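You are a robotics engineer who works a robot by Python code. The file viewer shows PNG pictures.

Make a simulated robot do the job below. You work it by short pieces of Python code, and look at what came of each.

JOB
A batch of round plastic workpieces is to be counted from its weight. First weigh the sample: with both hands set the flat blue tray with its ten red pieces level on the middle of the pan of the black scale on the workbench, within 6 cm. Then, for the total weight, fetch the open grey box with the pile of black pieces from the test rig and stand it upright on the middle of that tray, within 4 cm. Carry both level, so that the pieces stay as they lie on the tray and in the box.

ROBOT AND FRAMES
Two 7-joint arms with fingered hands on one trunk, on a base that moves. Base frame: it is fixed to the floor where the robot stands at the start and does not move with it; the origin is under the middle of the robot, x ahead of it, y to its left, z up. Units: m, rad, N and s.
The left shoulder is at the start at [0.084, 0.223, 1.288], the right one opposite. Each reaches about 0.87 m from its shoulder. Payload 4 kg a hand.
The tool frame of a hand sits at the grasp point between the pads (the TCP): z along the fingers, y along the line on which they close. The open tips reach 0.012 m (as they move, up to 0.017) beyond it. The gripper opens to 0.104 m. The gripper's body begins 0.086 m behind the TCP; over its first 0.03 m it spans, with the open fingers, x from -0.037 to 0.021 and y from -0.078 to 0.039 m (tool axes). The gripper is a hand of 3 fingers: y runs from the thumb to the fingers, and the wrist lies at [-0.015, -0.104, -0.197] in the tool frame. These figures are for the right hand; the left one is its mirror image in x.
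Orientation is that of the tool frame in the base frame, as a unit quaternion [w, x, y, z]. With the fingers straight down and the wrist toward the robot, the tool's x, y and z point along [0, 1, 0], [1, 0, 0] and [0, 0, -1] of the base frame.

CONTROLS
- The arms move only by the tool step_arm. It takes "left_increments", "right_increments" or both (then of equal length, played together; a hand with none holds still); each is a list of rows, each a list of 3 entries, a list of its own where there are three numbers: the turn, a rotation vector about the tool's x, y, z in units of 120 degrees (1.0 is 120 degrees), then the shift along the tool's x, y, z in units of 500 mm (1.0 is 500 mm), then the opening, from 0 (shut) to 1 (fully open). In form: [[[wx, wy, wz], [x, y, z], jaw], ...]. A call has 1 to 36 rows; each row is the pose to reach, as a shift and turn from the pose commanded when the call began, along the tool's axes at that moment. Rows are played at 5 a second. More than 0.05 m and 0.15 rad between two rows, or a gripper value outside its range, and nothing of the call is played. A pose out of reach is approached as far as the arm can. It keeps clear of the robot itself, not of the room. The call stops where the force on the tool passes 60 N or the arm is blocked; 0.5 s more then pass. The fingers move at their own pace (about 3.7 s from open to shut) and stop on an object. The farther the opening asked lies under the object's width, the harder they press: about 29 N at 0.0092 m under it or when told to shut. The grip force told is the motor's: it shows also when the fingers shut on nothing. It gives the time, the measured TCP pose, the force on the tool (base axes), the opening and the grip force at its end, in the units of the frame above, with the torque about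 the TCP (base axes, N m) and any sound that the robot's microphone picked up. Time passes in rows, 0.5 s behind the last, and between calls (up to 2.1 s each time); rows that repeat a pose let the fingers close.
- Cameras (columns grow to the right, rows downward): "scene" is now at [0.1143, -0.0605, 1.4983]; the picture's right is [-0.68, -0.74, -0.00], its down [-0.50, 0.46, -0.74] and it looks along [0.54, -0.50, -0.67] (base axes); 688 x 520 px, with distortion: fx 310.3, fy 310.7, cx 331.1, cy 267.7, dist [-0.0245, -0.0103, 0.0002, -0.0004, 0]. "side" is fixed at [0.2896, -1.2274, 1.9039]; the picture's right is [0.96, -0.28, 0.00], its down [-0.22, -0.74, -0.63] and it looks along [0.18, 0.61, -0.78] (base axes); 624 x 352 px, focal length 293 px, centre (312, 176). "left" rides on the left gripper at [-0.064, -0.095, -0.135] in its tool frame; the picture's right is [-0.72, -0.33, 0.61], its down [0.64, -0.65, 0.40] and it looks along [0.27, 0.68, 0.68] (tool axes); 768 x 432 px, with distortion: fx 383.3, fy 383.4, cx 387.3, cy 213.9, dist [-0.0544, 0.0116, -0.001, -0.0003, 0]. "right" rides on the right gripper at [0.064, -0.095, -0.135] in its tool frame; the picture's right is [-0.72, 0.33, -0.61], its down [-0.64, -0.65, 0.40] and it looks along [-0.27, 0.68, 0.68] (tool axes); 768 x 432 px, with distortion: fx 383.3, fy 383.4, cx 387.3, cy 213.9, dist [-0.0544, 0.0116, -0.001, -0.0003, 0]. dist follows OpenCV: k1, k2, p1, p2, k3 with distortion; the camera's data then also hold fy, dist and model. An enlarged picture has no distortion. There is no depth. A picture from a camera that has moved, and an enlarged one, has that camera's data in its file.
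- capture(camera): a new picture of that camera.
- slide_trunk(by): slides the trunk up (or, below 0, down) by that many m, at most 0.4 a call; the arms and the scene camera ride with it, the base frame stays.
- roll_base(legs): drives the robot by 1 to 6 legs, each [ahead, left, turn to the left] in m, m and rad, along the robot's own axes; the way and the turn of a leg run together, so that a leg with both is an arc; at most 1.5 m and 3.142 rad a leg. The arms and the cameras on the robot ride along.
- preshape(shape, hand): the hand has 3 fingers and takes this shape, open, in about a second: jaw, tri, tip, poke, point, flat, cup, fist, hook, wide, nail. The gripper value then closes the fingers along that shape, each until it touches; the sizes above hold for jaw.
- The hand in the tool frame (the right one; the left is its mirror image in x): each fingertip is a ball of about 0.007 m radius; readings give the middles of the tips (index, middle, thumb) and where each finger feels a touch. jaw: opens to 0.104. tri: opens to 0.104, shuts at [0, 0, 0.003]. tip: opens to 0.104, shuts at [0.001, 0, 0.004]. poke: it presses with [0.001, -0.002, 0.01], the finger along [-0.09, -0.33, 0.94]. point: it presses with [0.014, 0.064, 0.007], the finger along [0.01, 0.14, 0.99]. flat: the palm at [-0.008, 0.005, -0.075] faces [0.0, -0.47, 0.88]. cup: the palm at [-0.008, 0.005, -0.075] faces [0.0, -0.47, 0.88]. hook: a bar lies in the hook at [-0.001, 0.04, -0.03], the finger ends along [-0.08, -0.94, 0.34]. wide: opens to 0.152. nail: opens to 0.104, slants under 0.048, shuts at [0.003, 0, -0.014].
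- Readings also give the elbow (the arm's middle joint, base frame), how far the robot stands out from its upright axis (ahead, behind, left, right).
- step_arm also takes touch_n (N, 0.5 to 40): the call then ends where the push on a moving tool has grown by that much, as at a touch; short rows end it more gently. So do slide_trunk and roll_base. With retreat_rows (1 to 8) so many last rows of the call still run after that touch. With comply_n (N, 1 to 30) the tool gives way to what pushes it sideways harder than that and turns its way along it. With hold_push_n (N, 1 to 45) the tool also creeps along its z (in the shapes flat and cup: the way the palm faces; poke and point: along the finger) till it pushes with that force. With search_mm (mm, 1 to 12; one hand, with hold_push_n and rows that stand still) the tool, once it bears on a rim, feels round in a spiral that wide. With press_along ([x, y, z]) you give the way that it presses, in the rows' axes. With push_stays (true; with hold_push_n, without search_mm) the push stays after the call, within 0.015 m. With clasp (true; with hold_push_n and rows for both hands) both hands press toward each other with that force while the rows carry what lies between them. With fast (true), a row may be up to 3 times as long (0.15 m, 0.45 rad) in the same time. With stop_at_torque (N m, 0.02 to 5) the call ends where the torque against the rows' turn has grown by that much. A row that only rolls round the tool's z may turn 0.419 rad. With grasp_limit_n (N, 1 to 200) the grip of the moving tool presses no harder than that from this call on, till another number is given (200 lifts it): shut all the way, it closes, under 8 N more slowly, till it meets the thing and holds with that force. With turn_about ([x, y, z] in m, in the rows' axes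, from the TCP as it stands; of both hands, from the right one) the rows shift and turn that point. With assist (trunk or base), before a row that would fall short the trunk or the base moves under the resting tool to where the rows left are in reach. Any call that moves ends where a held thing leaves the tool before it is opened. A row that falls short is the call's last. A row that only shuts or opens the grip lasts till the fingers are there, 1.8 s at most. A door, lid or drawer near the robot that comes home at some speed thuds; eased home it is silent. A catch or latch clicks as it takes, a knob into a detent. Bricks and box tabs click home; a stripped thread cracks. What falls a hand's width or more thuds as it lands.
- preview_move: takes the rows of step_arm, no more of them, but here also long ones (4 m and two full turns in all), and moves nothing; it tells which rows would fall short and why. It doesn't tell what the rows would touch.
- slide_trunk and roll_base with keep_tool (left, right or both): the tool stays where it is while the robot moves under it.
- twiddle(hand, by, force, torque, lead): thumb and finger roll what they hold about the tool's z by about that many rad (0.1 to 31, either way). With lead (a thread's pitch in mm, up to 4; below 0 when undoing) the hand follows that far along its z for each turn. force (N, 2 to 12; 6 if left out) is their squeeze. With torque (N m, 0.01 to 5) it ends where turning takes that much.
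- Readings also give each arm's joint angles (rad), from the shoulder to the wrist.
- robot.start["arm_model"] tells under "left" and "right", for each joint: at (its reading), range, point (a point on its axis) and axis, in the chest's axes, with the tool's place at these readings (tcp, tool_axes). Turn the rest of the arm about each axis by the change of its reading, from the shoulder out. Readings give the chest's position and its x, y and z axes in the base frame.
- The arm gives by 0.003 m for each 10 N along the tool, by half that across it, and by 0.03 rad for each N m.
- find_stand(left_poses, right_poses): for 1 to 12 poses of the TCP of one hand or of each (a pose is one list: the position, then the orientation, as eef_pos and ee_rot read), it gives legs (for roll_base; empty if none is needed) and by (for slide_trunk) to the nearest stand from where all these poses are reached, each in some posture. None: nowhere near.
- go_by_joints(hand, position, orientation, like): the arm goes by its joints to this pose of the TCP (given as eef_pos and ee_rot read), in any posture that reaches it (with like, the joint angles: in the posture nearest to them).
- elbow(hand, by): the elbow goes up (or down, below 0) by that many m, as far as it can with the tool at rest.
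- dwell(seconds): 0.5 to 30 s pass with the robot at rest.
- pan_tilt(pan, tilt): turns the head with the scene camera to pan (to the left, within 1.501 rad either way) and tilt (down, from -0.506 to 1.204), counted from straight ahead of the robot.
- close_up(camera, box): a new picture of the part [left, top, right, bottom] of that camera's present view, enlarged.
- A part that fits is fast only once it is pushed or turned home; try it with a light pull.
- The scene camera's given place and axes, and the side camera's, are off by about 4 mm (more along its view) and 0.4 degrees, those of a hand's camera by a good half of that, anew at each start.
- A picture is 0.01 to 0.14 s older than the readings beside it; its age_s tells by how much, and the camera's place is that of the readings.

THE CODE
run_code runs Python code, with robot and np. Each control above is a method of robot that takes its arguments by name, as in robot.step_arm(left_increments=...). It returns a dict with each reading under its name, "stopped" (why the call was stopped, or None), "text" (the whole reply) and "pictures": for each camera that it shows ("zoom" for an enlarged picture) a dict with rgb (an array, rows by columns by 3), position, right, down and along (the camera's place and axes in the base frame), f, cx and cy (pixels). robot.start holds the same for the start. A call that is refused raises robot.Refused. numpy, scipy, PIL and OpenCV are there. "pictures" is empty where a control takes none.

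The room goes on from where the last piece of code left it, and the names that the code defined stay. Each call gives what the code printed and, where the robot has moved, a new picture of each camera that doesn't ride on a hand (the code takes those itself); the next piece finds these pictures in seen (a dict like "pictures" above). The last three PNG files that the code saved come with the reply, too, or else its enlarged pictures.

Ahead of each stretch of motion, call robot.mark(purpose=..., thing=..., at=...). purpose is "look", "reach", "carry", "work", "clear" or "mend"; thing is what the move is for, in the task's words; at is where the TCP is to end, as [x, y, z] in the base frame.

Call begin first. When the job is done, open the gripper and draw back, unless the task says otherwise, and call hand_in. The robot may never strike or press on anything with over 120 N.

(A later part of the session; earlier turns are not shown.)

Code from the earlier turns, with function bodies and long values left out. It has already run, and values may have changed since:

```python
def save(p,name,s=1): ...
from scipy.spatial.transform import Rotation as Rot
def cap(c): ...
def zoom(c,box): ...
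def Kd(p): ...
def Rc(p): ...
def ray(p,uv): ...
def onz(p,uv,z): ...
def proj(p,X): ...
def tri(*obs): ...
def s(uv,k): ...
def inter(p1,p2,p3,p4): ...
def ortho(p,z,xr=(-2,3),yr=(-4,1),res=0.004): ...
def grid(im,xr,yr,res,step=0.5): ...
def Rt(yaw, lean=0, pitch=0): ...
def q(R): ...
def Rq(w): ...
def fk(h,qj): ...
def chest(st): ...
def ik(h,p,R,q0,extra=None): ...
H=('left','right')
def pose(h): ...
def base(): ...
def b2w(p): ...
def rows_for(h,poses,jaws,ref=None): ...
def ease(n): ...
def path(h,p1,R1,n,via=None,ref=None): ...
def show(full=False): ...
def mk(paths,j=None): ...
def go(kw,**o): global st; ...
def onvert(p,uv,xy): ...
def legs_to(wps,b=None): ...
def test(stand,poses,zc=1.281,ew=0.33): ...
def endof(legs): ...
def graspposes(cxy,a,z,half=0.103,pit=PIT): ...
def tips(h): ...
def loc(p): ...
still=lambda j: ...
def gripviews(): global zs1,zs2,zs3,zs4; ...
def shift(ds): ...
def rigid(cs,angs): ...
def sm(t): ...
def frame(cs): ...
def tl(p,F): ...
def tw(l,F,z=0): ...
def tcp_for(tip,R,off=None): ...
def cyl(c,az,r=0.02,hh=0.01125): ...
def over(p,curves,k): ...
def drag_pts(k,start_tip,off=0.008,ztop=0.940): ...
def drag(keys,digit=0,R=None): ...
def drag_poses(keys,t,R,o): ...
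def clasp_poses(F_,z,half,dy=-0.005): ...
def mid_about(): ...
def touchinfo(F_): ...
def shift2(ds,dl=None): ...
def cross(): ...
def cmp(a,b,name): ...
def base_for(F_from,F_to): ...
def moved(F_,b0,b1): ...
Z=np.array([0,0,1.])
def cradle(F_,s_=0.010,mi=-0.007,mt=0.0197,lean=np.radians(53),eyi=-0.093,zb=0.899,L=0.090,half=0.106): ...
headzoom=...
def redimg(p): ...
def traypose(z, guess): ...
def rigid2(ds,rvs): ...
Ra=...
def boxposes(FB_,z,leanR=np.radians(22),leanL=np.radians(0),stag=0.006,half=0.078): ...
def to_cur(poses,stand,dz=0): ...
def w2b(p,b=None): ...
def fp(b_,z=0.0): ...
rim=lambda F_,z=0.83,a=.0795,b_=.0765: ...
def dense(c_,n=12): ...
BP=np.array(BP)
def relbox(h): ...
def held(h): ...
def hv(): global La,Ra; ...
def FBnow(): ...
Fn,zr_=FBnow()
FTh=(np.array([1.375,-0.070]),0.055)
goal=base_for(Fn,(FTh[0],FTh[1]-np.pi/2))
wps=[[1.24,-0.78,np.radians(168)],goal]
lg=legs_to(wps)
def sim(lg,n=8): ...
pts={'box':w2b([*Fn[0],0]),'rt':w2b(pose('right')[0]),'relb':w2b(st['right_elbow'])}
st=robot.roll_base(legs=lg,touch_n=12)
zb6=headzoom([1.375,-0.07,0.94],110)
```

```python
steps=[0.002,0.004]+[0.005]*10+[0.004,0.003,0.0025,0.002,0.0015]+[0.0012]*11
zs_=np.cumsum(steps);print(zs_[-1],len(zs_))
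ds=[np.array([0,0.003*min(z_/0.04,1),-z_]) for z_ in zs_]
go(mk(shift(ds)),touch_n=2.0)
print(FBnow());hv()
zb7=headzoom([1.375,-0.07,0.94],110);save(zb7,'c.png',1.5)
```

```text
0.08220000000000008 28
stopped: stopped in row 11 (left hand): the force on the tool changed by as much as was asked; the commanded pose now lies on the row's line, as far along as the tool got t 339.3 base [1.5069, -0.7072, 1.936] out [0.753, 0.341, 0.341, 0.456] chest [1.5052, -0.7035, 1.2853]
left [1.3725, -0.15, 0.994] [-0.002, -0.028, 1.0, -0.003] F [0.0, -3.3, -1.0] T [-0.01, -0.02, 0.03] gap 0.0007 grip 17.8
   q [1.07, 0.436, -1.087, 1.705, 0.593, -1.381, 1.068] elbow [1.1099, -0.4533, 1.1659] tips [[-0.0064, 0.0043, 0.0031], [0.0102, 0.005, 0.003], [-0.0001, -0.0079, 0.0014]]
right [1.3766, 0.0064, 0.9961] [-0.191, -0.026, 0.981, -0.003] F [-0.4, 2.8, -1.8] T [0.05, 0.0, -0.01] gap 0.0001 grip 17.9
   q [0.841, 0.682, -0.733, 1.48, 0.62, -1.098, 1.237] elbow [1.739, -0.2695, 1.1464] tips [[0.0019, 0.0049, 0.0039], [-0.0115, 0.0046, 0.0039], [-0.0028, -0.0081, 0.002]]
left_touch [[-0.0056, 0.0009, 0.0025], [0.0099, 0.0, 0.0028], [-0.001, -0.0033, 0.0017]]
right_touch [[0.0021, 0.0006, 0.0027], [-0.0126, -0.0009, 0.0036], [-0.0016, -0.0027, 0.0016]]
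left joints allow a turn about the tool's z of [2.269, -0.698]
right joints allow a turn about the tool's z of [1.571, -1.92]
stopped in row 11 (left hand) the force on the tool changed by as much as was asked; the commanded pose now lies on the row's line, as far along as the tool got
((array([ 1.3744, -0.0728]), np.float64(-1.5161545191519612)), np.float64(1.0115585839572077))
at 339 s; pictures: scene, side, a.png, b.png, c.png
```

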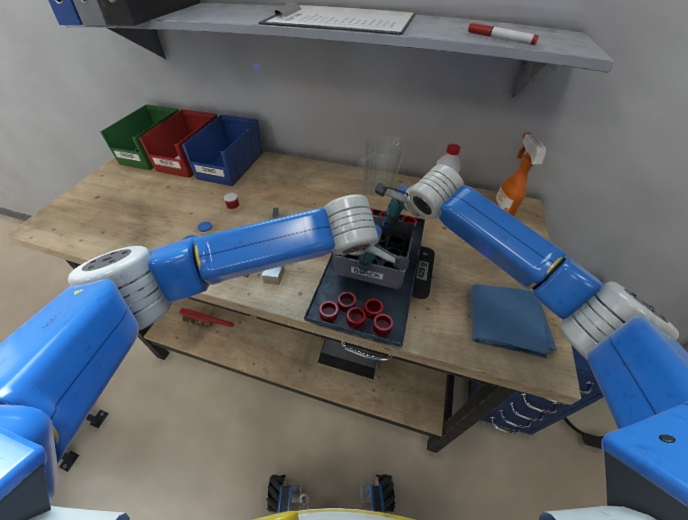

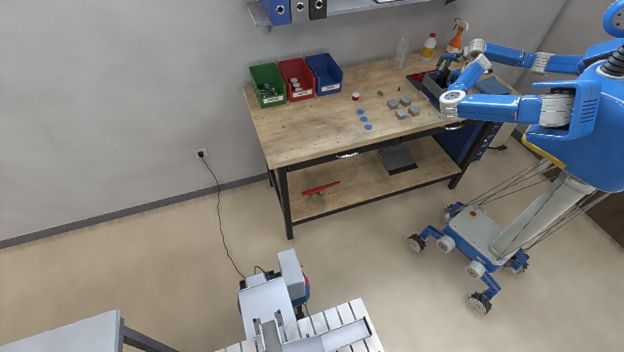

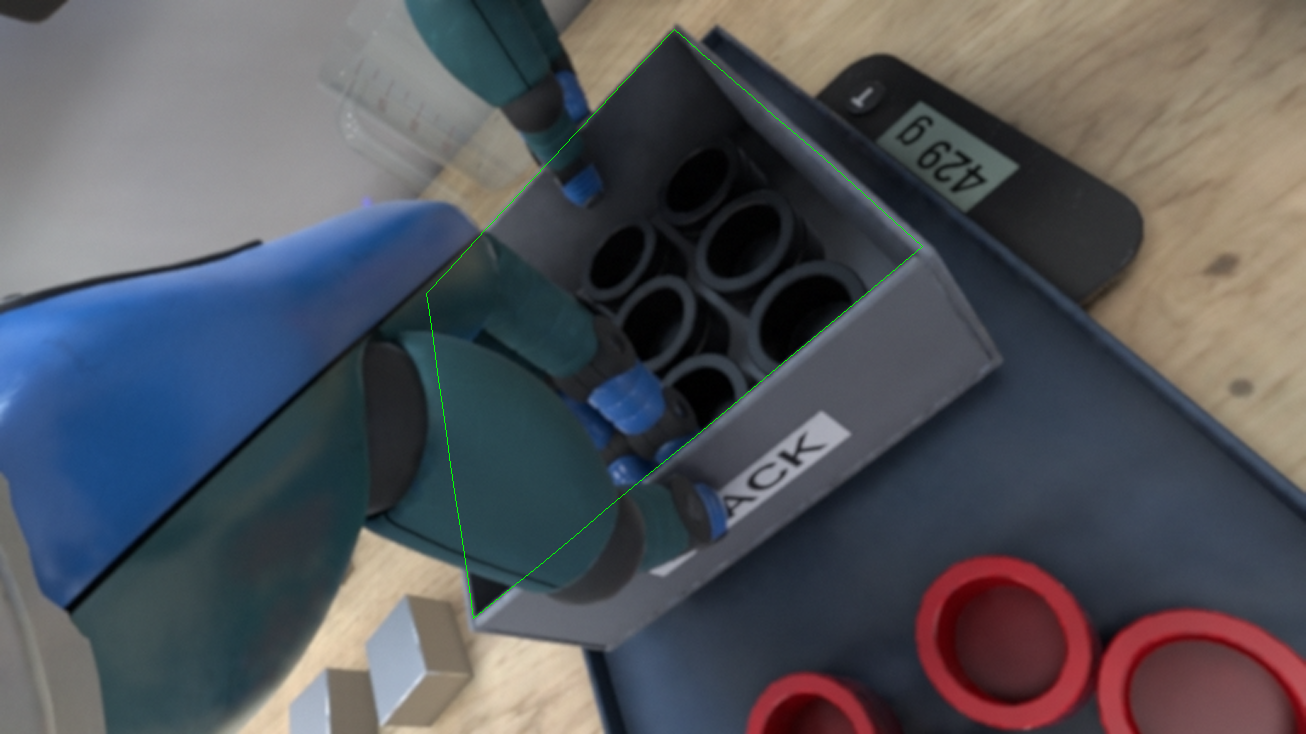

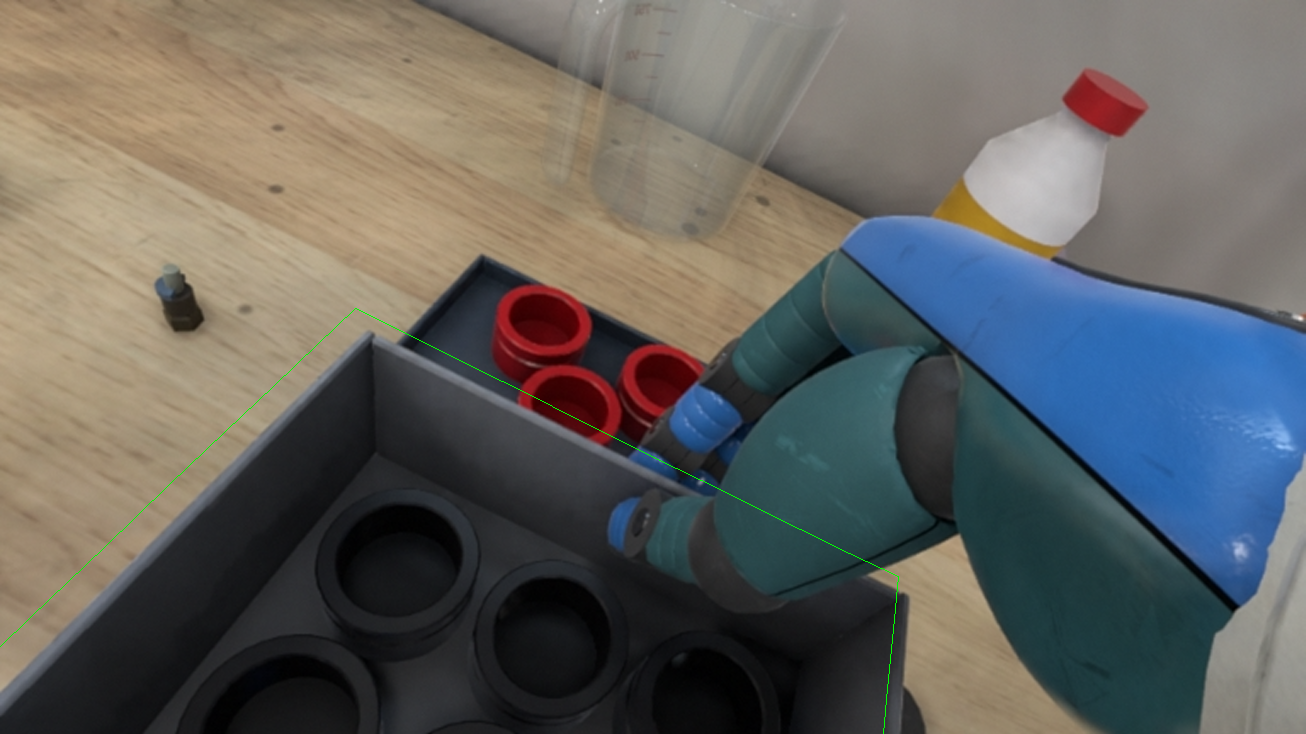

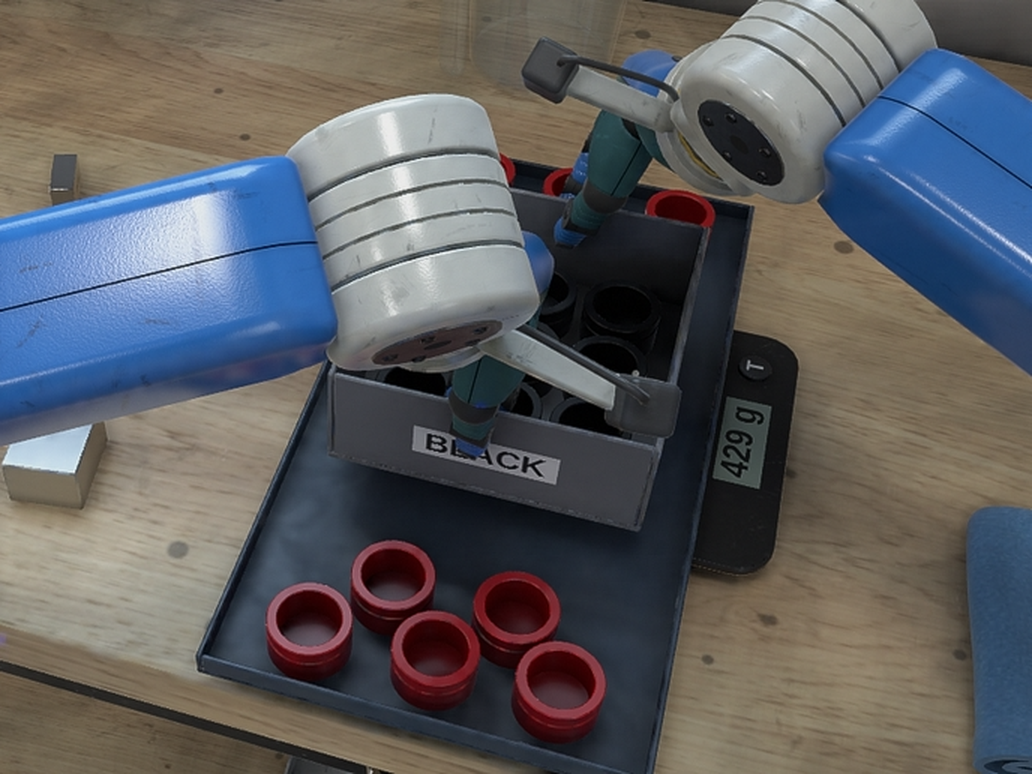

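```python
steps=[0.002,0.004,0.005,0.005,0.004,0.003,0.002,0.0015]+[0.001]*8
zs_=np.cumsum(steps);print(zs_[-1],len(zs_))
ps={'left':[(pose('left')[0]+[0,0,-z_],pose('left')[1]) for z_ in zs_],'right':[(pose('right')[0]+[0,-0.001*min(z_/0.02,1),-z_-0.001*min(z_/0.02,1)],pose('right')[1]) for z_ in zs_]}
go(mk(ps),touch_n=4.0)
print(FBnow());hv()
zb7=headzoom([1.375,-0.07,0.94],110);save(zb7,'c.png',1.5)
```

```text
0.03450000000000001 16
stopped: stopped in row 13 (left hand): the force on the tool changed by as much as was asked; the commanded pose now lies on the row's line, as far along as the tool got t 342.5 base [1.507, -0.7073, 1.936] out [0.753, 0.341, 0.341, 0.451] chest [1.5061, -0.7047, 1.2849]
left [1.3739, -0.1503, 0.9668] [-0.001, -0.029, 1.0, -0.001] F [-0.5, -3.5, 2.3] T [0.02, 0.01, 0.03] gap 0.0005 grip 18.0
   q [1.03, 0.421, -1.115, 1.669, 0.545, -1.332, 1.072] elbow [1.1166, -0.4615, 1.1499] tips [[-0.0064, 0.004, 0.004], [0.0102, 0.005, 0.003], [-0.0006, -0.0082, 0.0015]]
right [1.3764, 0.0074, 0.969] [-0.191, -0.026, 0.981, -0.003] F [0.1, 3.3, -1.8] T [0.06, 0.02, 0.0] gap 0.0001 grip 18.4
   q [0.81, 0.656, -0.745, 1.438, 0.585, -1.044, 1.234] elbow [1.7367, -0.2755, 1.1323] tips [[0.0019, 0.0049, 0.0039], [-0.0115, 0.0046, 0.0039], [-0.0018, -0.0064, 0.0017]]
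left_touch [[-0.0072, 0.0002, 0.0042], [0.0096, 0.0001, 0.0034], [-0.0013, -0.0026, 0.0016]]
right_touch [[0.0015, 0.0014, 0.0031], [-0.0117, 0.0, 0.0041], [-0.0022, -0.0018, 0.0019]]
left joints allow a turn about the tool's z of [2.269, -0.698]
right joints allow a turn about the tool's z of [1.571, -0.698]
stopped in row 13 (left hand) the force on the tool changed by as much as was asked; the commanded pose now lies on the row's line, as far along as the tool got
((array([ 1.3749, -0.0724]), np.float64(-1.5151590014875815)), np.float64(0.9845696009930661))
at 342 s; pictures: scene, side, a.png, b.png, c.png
```

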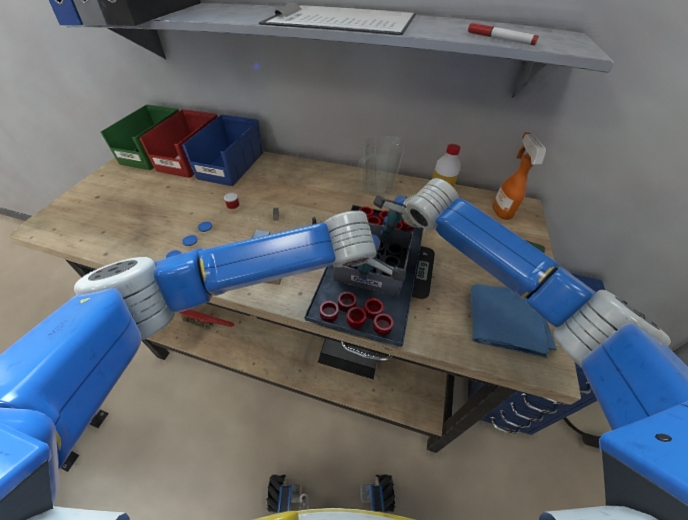

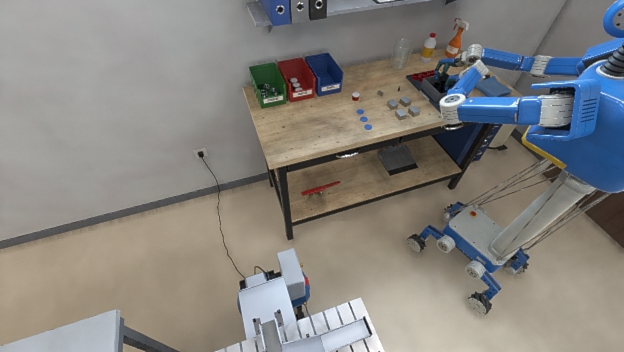

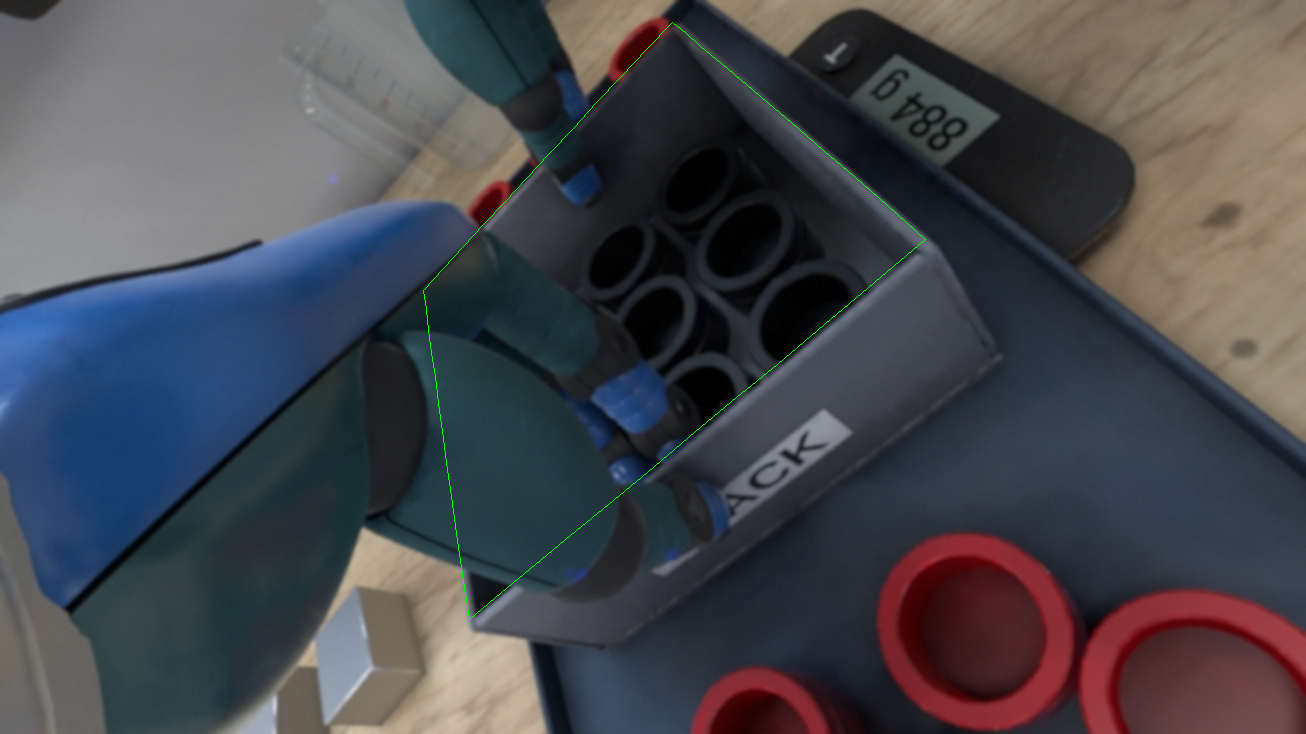

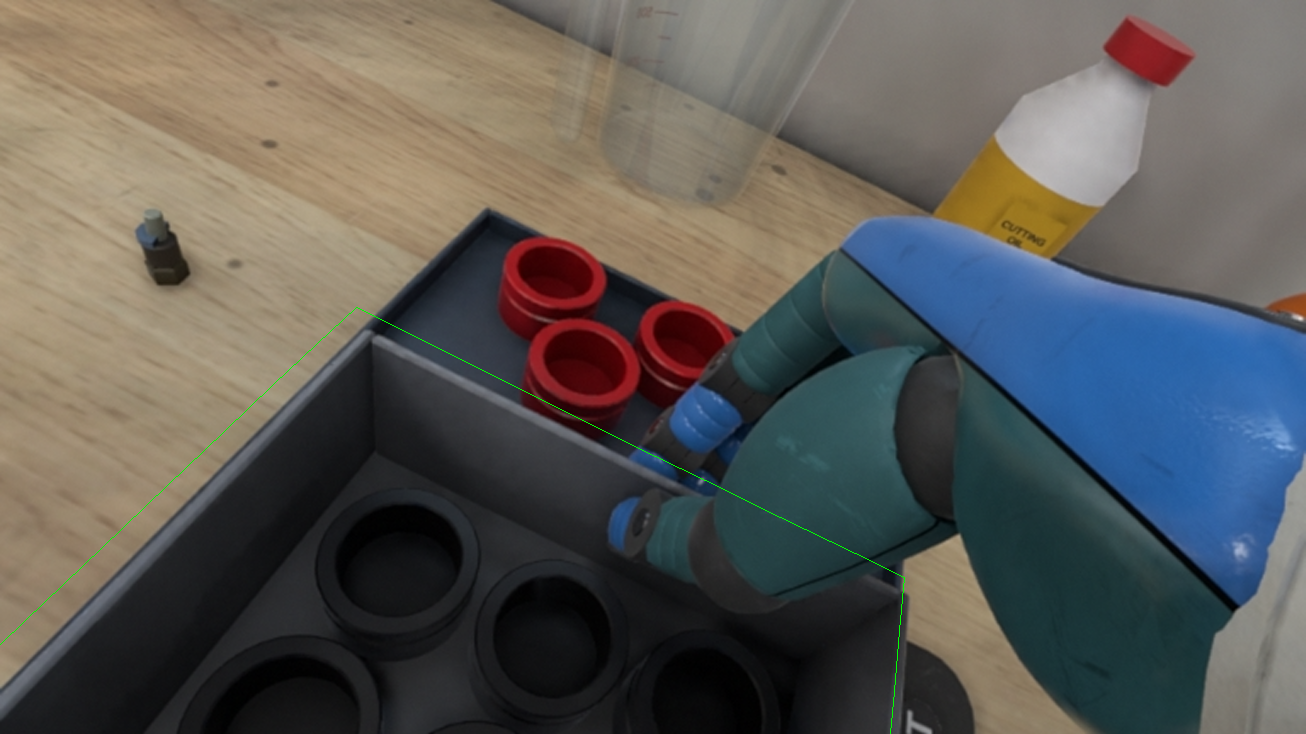

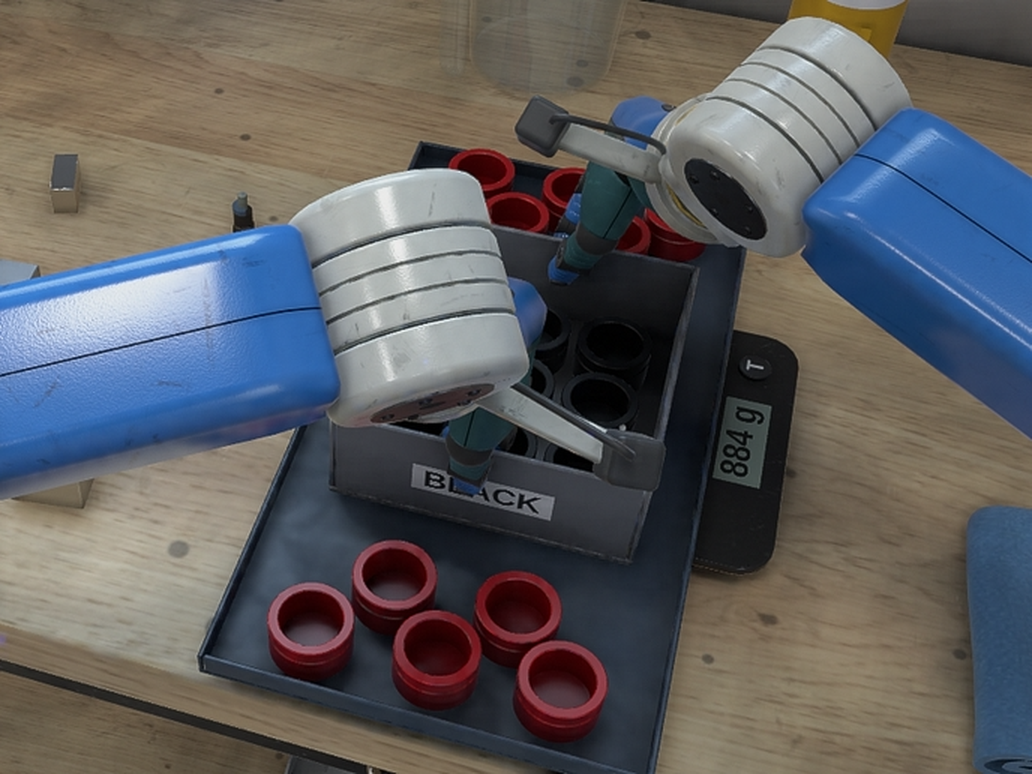

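```python
pl,Rl=pose('left');pr,Rr=pose('right')
kw={'left_increments':rows_for('left',[(pl,Rl)]*3,[0]*3),'right_increments':rows_for('right',[(pr+[0,-0.0005,-0.001],Rr)]+[(pr+[0,-0.001,-0.002],Rr)]*2,[0]*3)}
go(kw)
robot.mark(purpose="clear",thing="open grey box with the black pieces",at=[1.33,-0.27,1.08])
if st['right_ft_force'][2]+st['left_ft_force'][2]>-1.5:
    go(mk(shift([[0,0,0]]*2),0.26))
hv()
zb8=headzoom([1.375,-0.07,0.94],110);save(zb8,'c.png',1.5)
```

```text
stopped: None t 343.2 base [1.5069, -0.7072, 1.936] out [0.752, 0.341, 0.341, 0.452] chest [1.5062, -0.7048, 1.285]
left [1.3727, -0.151, 0.9666] [-0.001, -0.029, 1.0, -0.002] F [-0.3, -4.3, 1.2] T [-0.01, 0.0, -0.01] gap 0.0005 grip 17.7
   q [1.03, 0.419, -1.115, 1.67, 0.545, -1.332, 1.072] elbow [1.1166, -0.4615, 1.1499] tips [[-0.0045, 0.0035, 0.0042], [0.0113, 0.0046, 0.0031], [0.0001, -0.0081, 0.0016]]
right [1.376, 0.0052, 0.9689] [-0.191, -0.027, 0.981, -0.002] F [-0.8, 4.5, 0.8] T [0.04, 0.03, 0.0] gap 0.0001 grip 18.0
   q [0.806, 0.658, -0.744, 1.443, 0.581, -1.044, 1.237] elbow [1.7361, -0.2726, 1.1303] tips [[0.0026, 0.0053, 0.0042], [-0.0115, 0.0046, 0.0039], [-0.0018, -0.0064, 0.0017]]
left_touch [[-0.0051, -0.0001, 0.0042], [0.0113, -0.0003, 0.003], [0.0003, -0.0031, 0.0023]]
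right_touch [[0.0015, 0.0002, 0.0033], [-0.0121, 0.0008, 0.0039], [-0.0022, -0.0025, 0.0017]]
left joints allow a turn about the tool's z of [2.269, -0.698]
right joints allow a turn about the tool's z of [1.571, -0.698]
stopped: None t 345.4 base [1.5069, -0.7072, 1.936] out [0.765, 0.341, 0.34, 0.451] chest [1.5062, -0.7044, 1.2849]
left [1.3725, -0.1496, 0.9661] [-0.001, -0.029, 1.0, -0.002] F [-0.3, -0.3, -0.8] T [0.01, 0.03, -0.01] gap 0.0274 grip 0.0
   q [1.03, 0.419, -1.115, 1.667, 0.545, -1.33, 1.07] elbow [1.1166, -0.4615, 1.1499] tips [[-0.0061, 0.0205, 0.0033], [0.0115, 0.0192, 0.005], [0.0, -0.0215, 0.0034]]
right [1.3751, 0.0041, 0.9649] [-0.189, -0.026, 0.982, -0.004] F [-0.2, 0.7, 0.2] T [-0.02, -0.01, 0.03] gap 0.0274 grip 0.1
   q [0.806, 0.654, -0.745, 1.443, 0.579, -1.045, 1.237] elbow [1.7352, -0.2772, 1.1321] tips [[0.006, 0.0212, 0.0041], [-0.0113, 0.0216, 0.0048], [0.0005, -0.0219, 0.0036]]
left_mean force [0.17, -0.67, 0.26]
right_mean force [0.21, 0.98, 0.47]
left joints allow a turn about the tool's z of [2.269, -0.698]
right joints allow a turn about the tool's z of [1.571, -0.698]
at 345 s; pictures: scene, side, a.png, b.png, c.png
```

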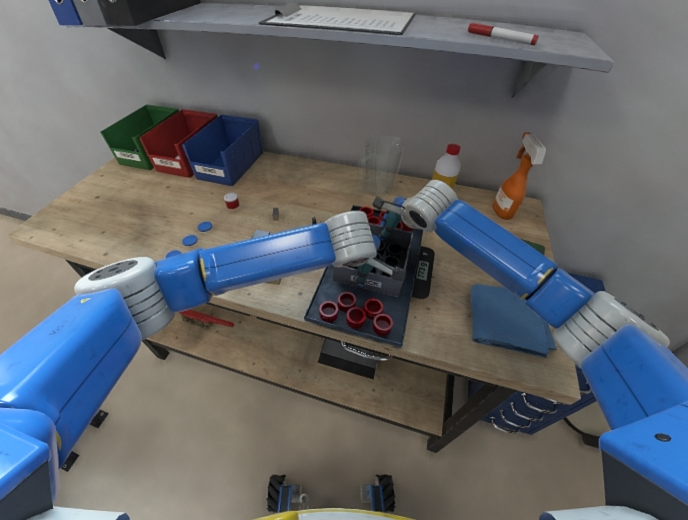

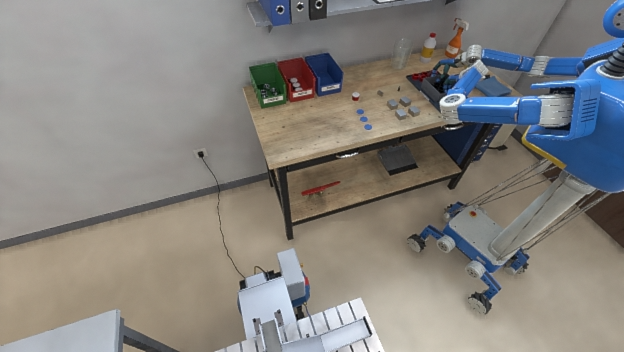

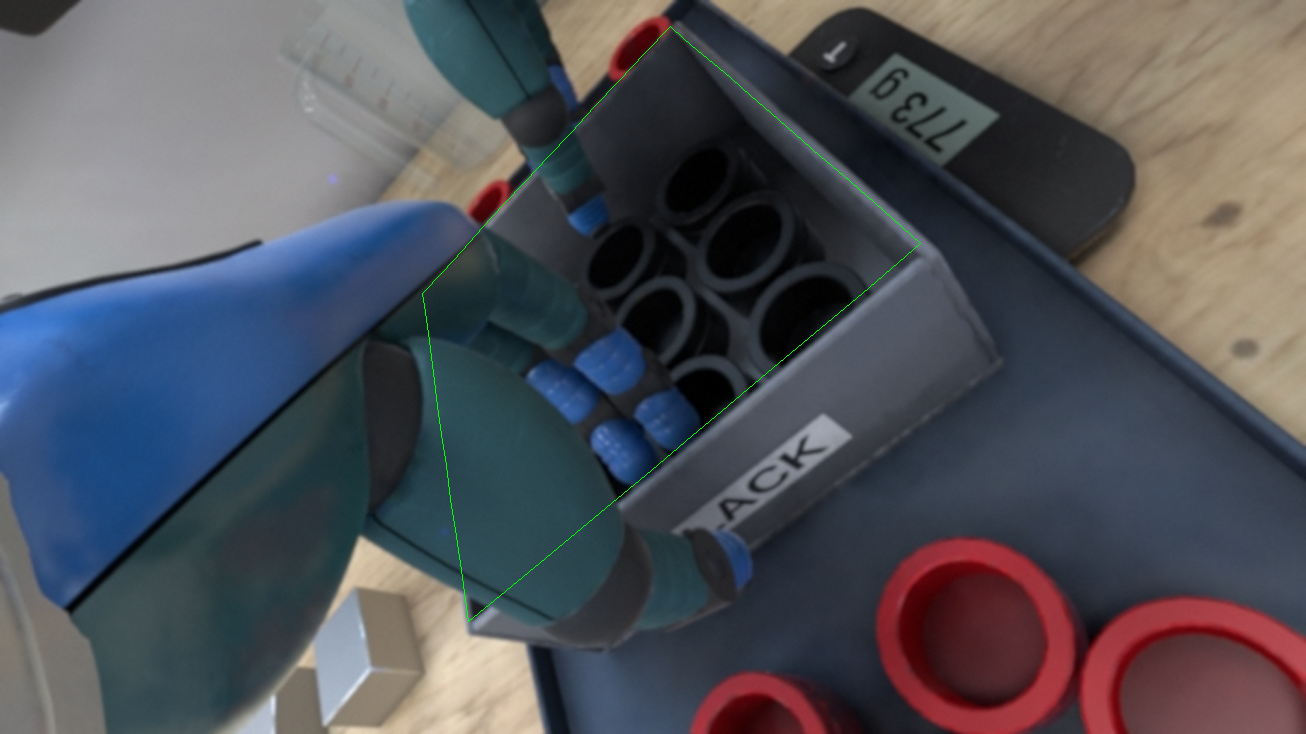

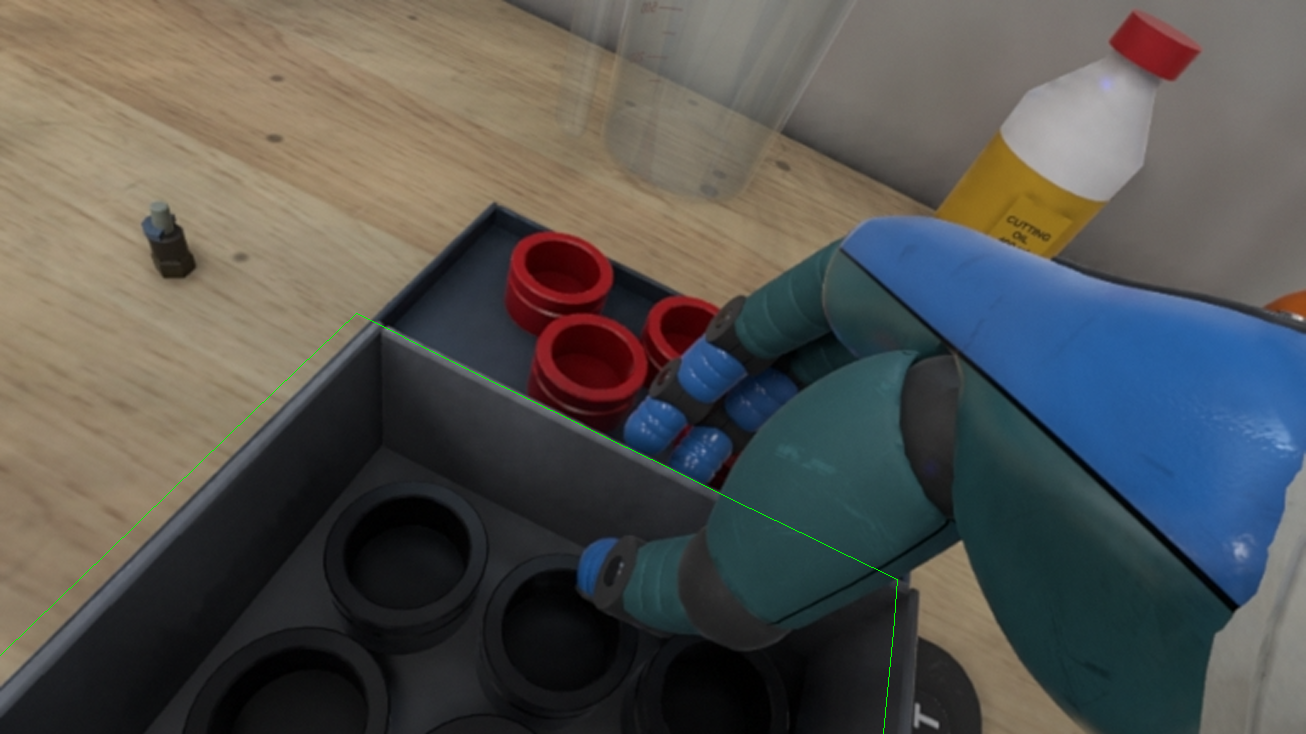

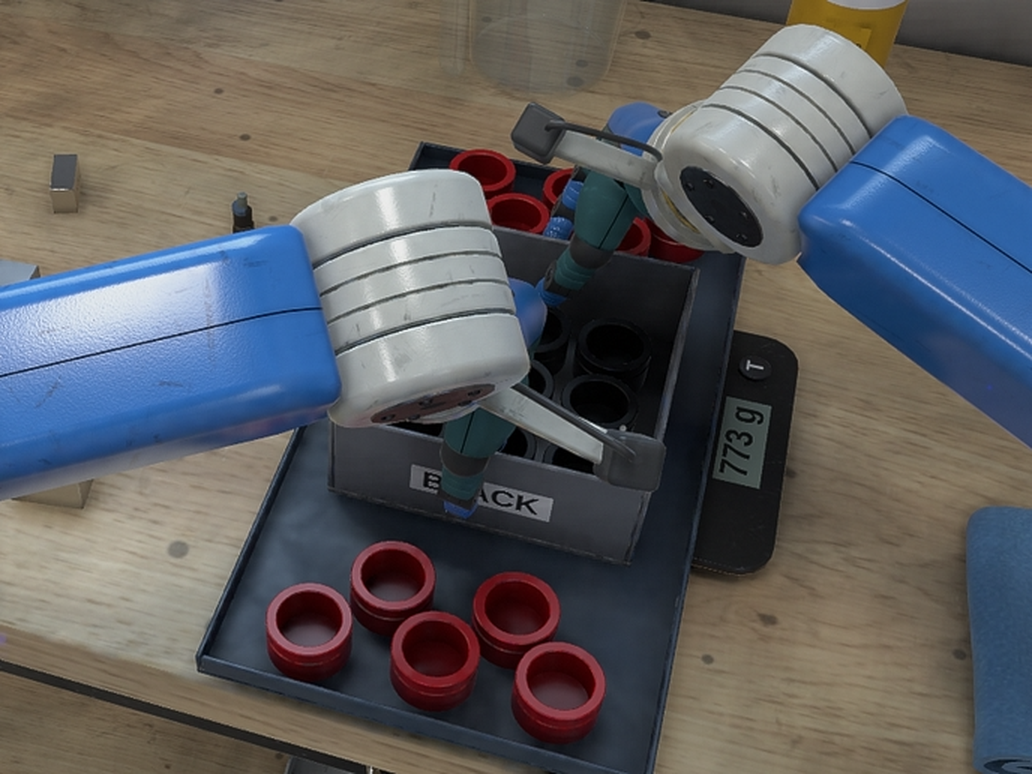

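```python
tgt={'left':b2w([0.53,0.17,1.05]),'right':b2w([0.53,-0.29,1.06])}
N=18;ps={};js=[]
hd=base()[2]
for h in H:
    p0,R0=pose(h);R1=Rt(hd,0,0)*Rot.from_rotvec([-0.2,0,0]);ps[h]=[]
    print(h,R1.apply([0,0,1]))
    for i in range(1,N+1):
        u=i/N;a=sm(min(u/0.45,1));b_=sm(max((u-0.25)/0.75,0))
        p=p0+Z*(tgt[h][2]-p0[2])*a+np.array([*(tgt[h][:2]-p0[:2]),0])*b_
        ps[h].append((p,R0*Rot.from_rotvec((R0.inv()*R1).as_rotvec()*b_)))
js=[0.26]*6+[1.0]*(N-6)
print([np.round((p-pose('right')[0])*1000).tolist() for p,R in ps['right'][:9]])
kw={h+'_increments':rows_for(h,ps[h],js) for h in H}
pv=robot.preview_move(**kw)['text'];print(pv[:200])
if pv.startswith('every row'):
    robot.mark(purpose="clear",thing="open grey box with the black pieces",at=[float(v) for v in tgt['right']])
    go(kw)
    zb9=headzoom([1.375,-0.07,0.94],110);save(zb9,'a.png',1.8)
    zz=zoom('side',[380,35,520,125]);save(zz,'b.png',2)
```

```text
left [-0.071   0.1856 -0.9801]
right [-0.071   0.1856 -0.9801]
[[0.0, 0.0, 4.0], [0.0, 0.0, 15.0], [0.0, 0.0, 29.0], [0.0, 0.0, 47.0], [1.0, -0.0, 64.0], [7.0, -4.0, 79.0], [19.0, -10.0, 90.0], [36.0, -19.0, 95.0], [55.0, -29.0, 95.0]]
every row is in reach
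left fingertips at the last pose, as now bent (base frame): [[1.156, -0.252, 1.051], [1.14, -0.258, 1.051], [1.165, -0.292, 1.044]]
right fingertips at the last pose, as now bent
stopped: None t 349.7 base [1.507, -0.7073, 1.936] out [0.603, 0.342, 0.549, 0.605] chest [1.5054, -0.7053, 1.2854]
left [1.1569, -0.2724, 1.0521] [-0.02, -0.181, 0.978, 0.098] F [0.4, -0.6, 0.6] T [0.01, -0.03, 0.01] gap 0.1025 grip 0.0
   q [0.723, 1.114, -0.831, 2.314, 0.483, -1.398, 1.265] elbow [0.9655, -0.6409, 1.2014] tips [[-0.0057, 0.0574, 0.003], [0.0107, 0.0586, 0.0045], [-0.0003, -0.0591, 0.0019]]
right [1.5898, -0.1101, 1.0598] [-0.02, -0.179, 0.979, 0.099] F [-0.6, 0.4, 0.2] T [0.02, -0.03, -0.02] gap 0.1029 grip 0.1
   q [0.393, 1.433, -0.513, 2.278, 0.667, -1.045, 1.101] elbow [1.9458, -0.3748, 1.2513] tips [[0.0059, 0.0542, 0.0036], [-0.0112, 0.0591, 0.0042], [-0.0009, -0.0592, 0.0017]]
left joints allow a turn about the tool's z of [4.189, -0.698]
right joints allow a turn about the tool's z of [1.92, -3.84]
at 350 s; pictures: scene, side, a.png, b.png
```

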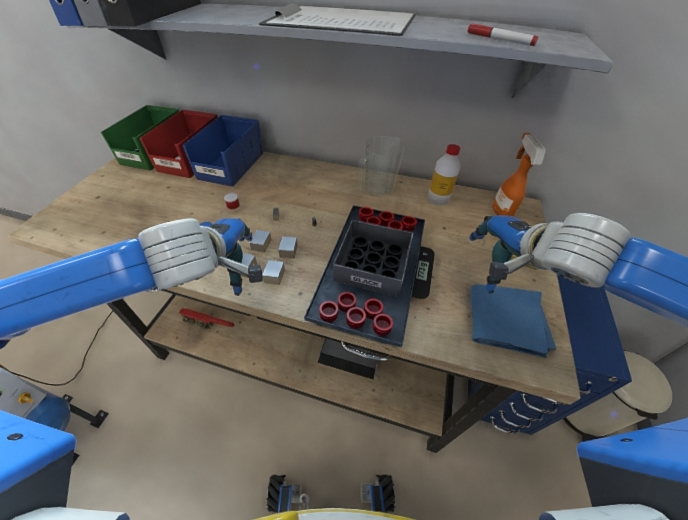

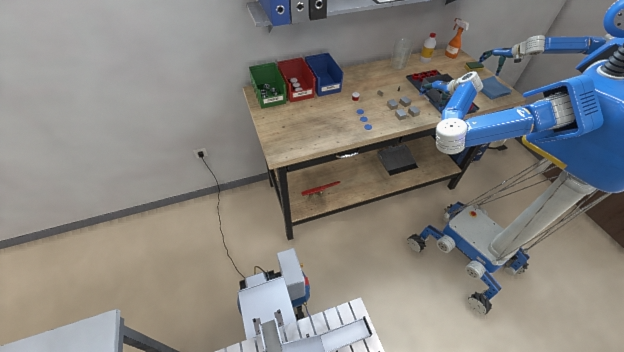

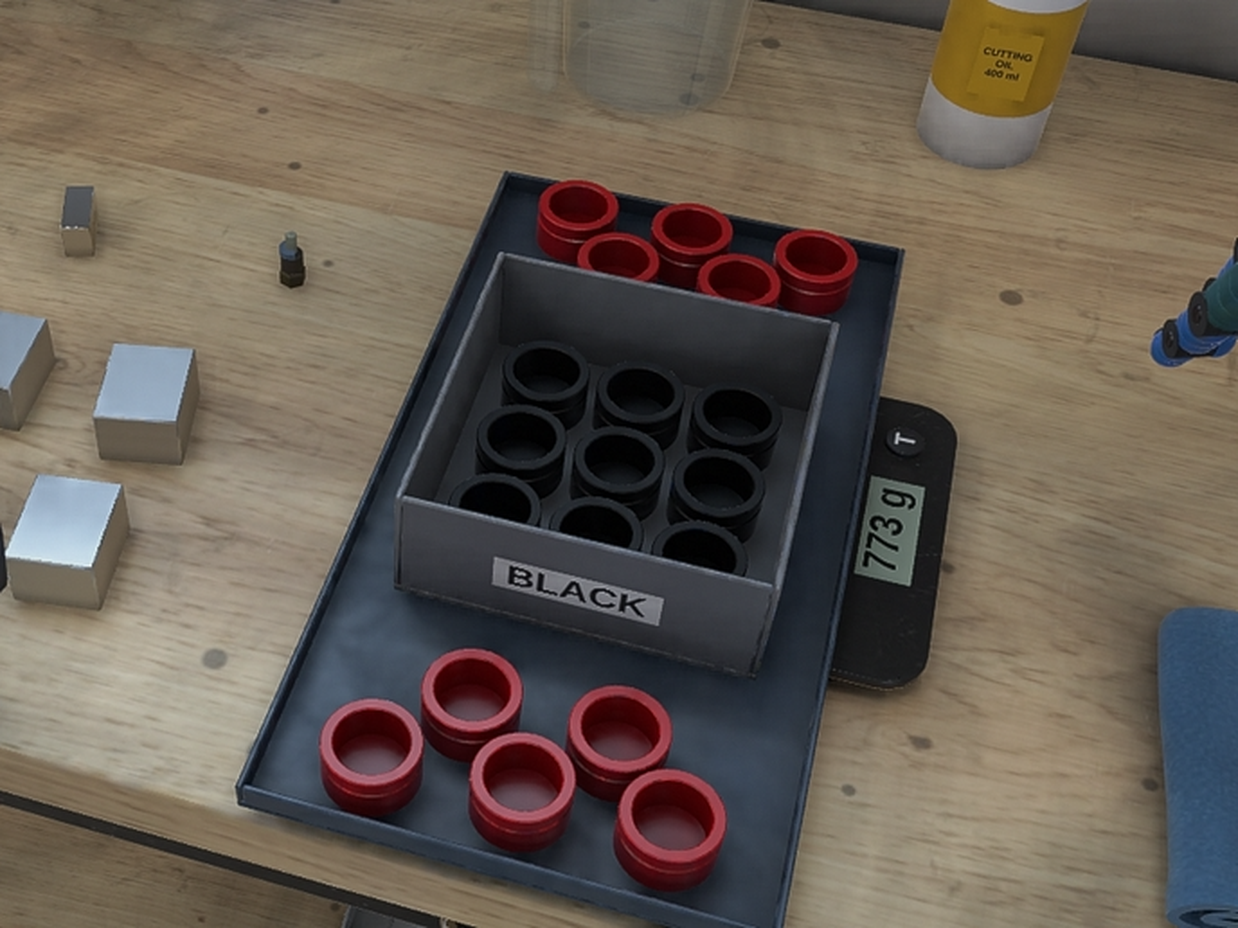

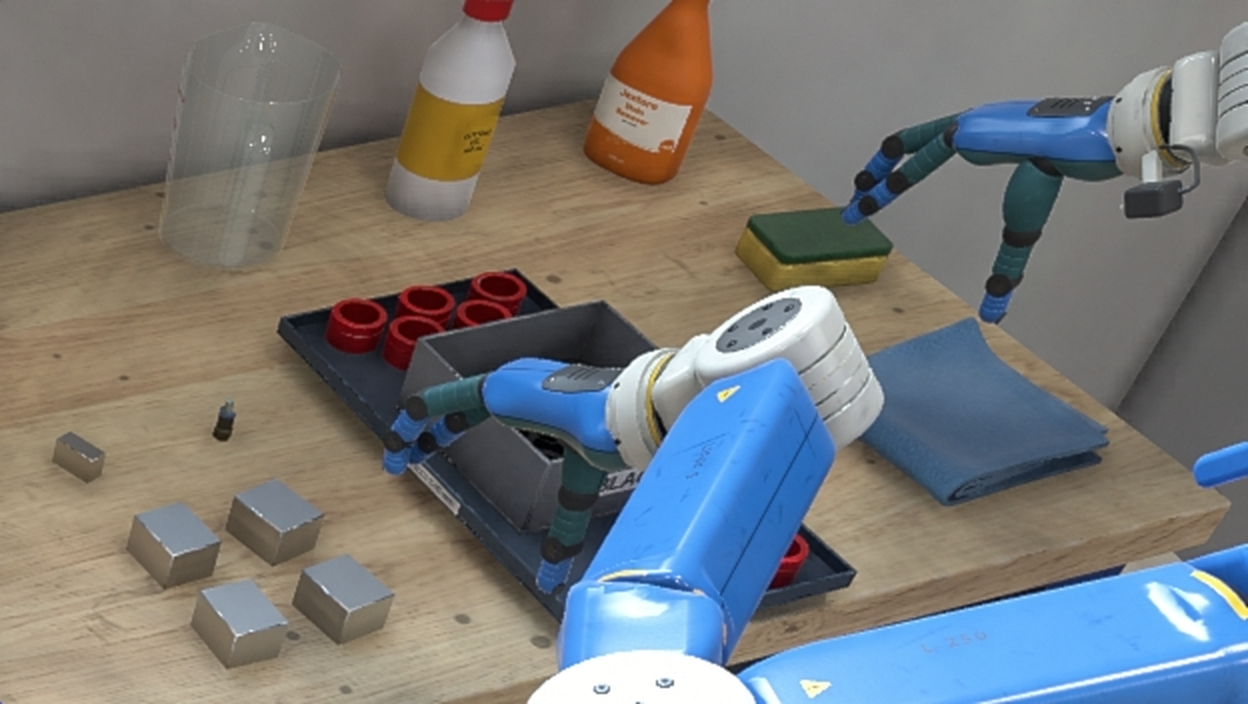

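```python
k=1.8
tc=[onz(zb9,s(uv,k),0.932) for uv in [(237,788),(783,925),(905,250),(505,171)]];Ft=frame(tc)
bc=[onz(zb9,s(uv,k),0.983) for uv in [(398,496),(779,587),(838,324),(499,252)]];Fb=frame(bc)
print('tray',Ft,[np.round(tl(p,Ft),3) for p in tc]);print('box in tray',tl(Fb[0],Ft),np.degrees(Fb[1]-Ft[1]),[np.round(tl(p,Fb),3) for p in bc])
Fb_=(Fb[0],Fb[1]-np.pi/2)
now=np.array([tl(onz(zb9,s(uv,k),0.950),Fb_) for uv in [(545,370),(638,393),(736,416),(521,436),(618,458),(717,480),(495,505),(597,528),(700,552)]])
print('black shift mm',np.round((now-BP)*1000,1).tolist())
print('scale edges',[np.round(tl(onz(zb9,s(uv,k),0.918),Ft),3) for uv in [(957,440),(927,660),(882,397),(832,680)]])
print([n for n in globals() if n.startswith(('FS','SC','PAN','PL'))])
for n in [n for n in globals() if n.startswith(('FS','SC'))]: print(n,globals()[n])
```

```text
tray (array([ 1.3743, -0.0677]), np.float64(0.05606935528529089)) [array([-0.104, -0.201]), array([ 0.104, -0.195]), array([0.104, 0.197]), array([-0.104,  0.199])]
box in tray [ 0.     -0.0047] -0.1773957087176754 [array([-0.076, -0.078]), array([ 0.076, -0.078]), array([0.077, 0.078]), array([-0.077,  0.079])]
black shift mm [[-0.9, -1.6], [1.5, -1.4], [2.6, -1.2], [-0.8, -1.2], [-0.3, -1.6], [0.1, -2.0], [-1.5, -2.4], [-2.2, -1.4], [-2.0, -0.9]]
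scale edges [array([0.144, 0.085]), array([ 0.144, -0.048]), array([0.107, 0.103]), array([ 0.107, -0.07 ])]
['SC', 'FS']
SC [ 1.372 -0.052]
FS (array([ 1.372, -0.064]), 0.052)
at 350 s; pictures: none, as the robot has not moved
```

Request:
hand_in()

```text
Handed in.
```

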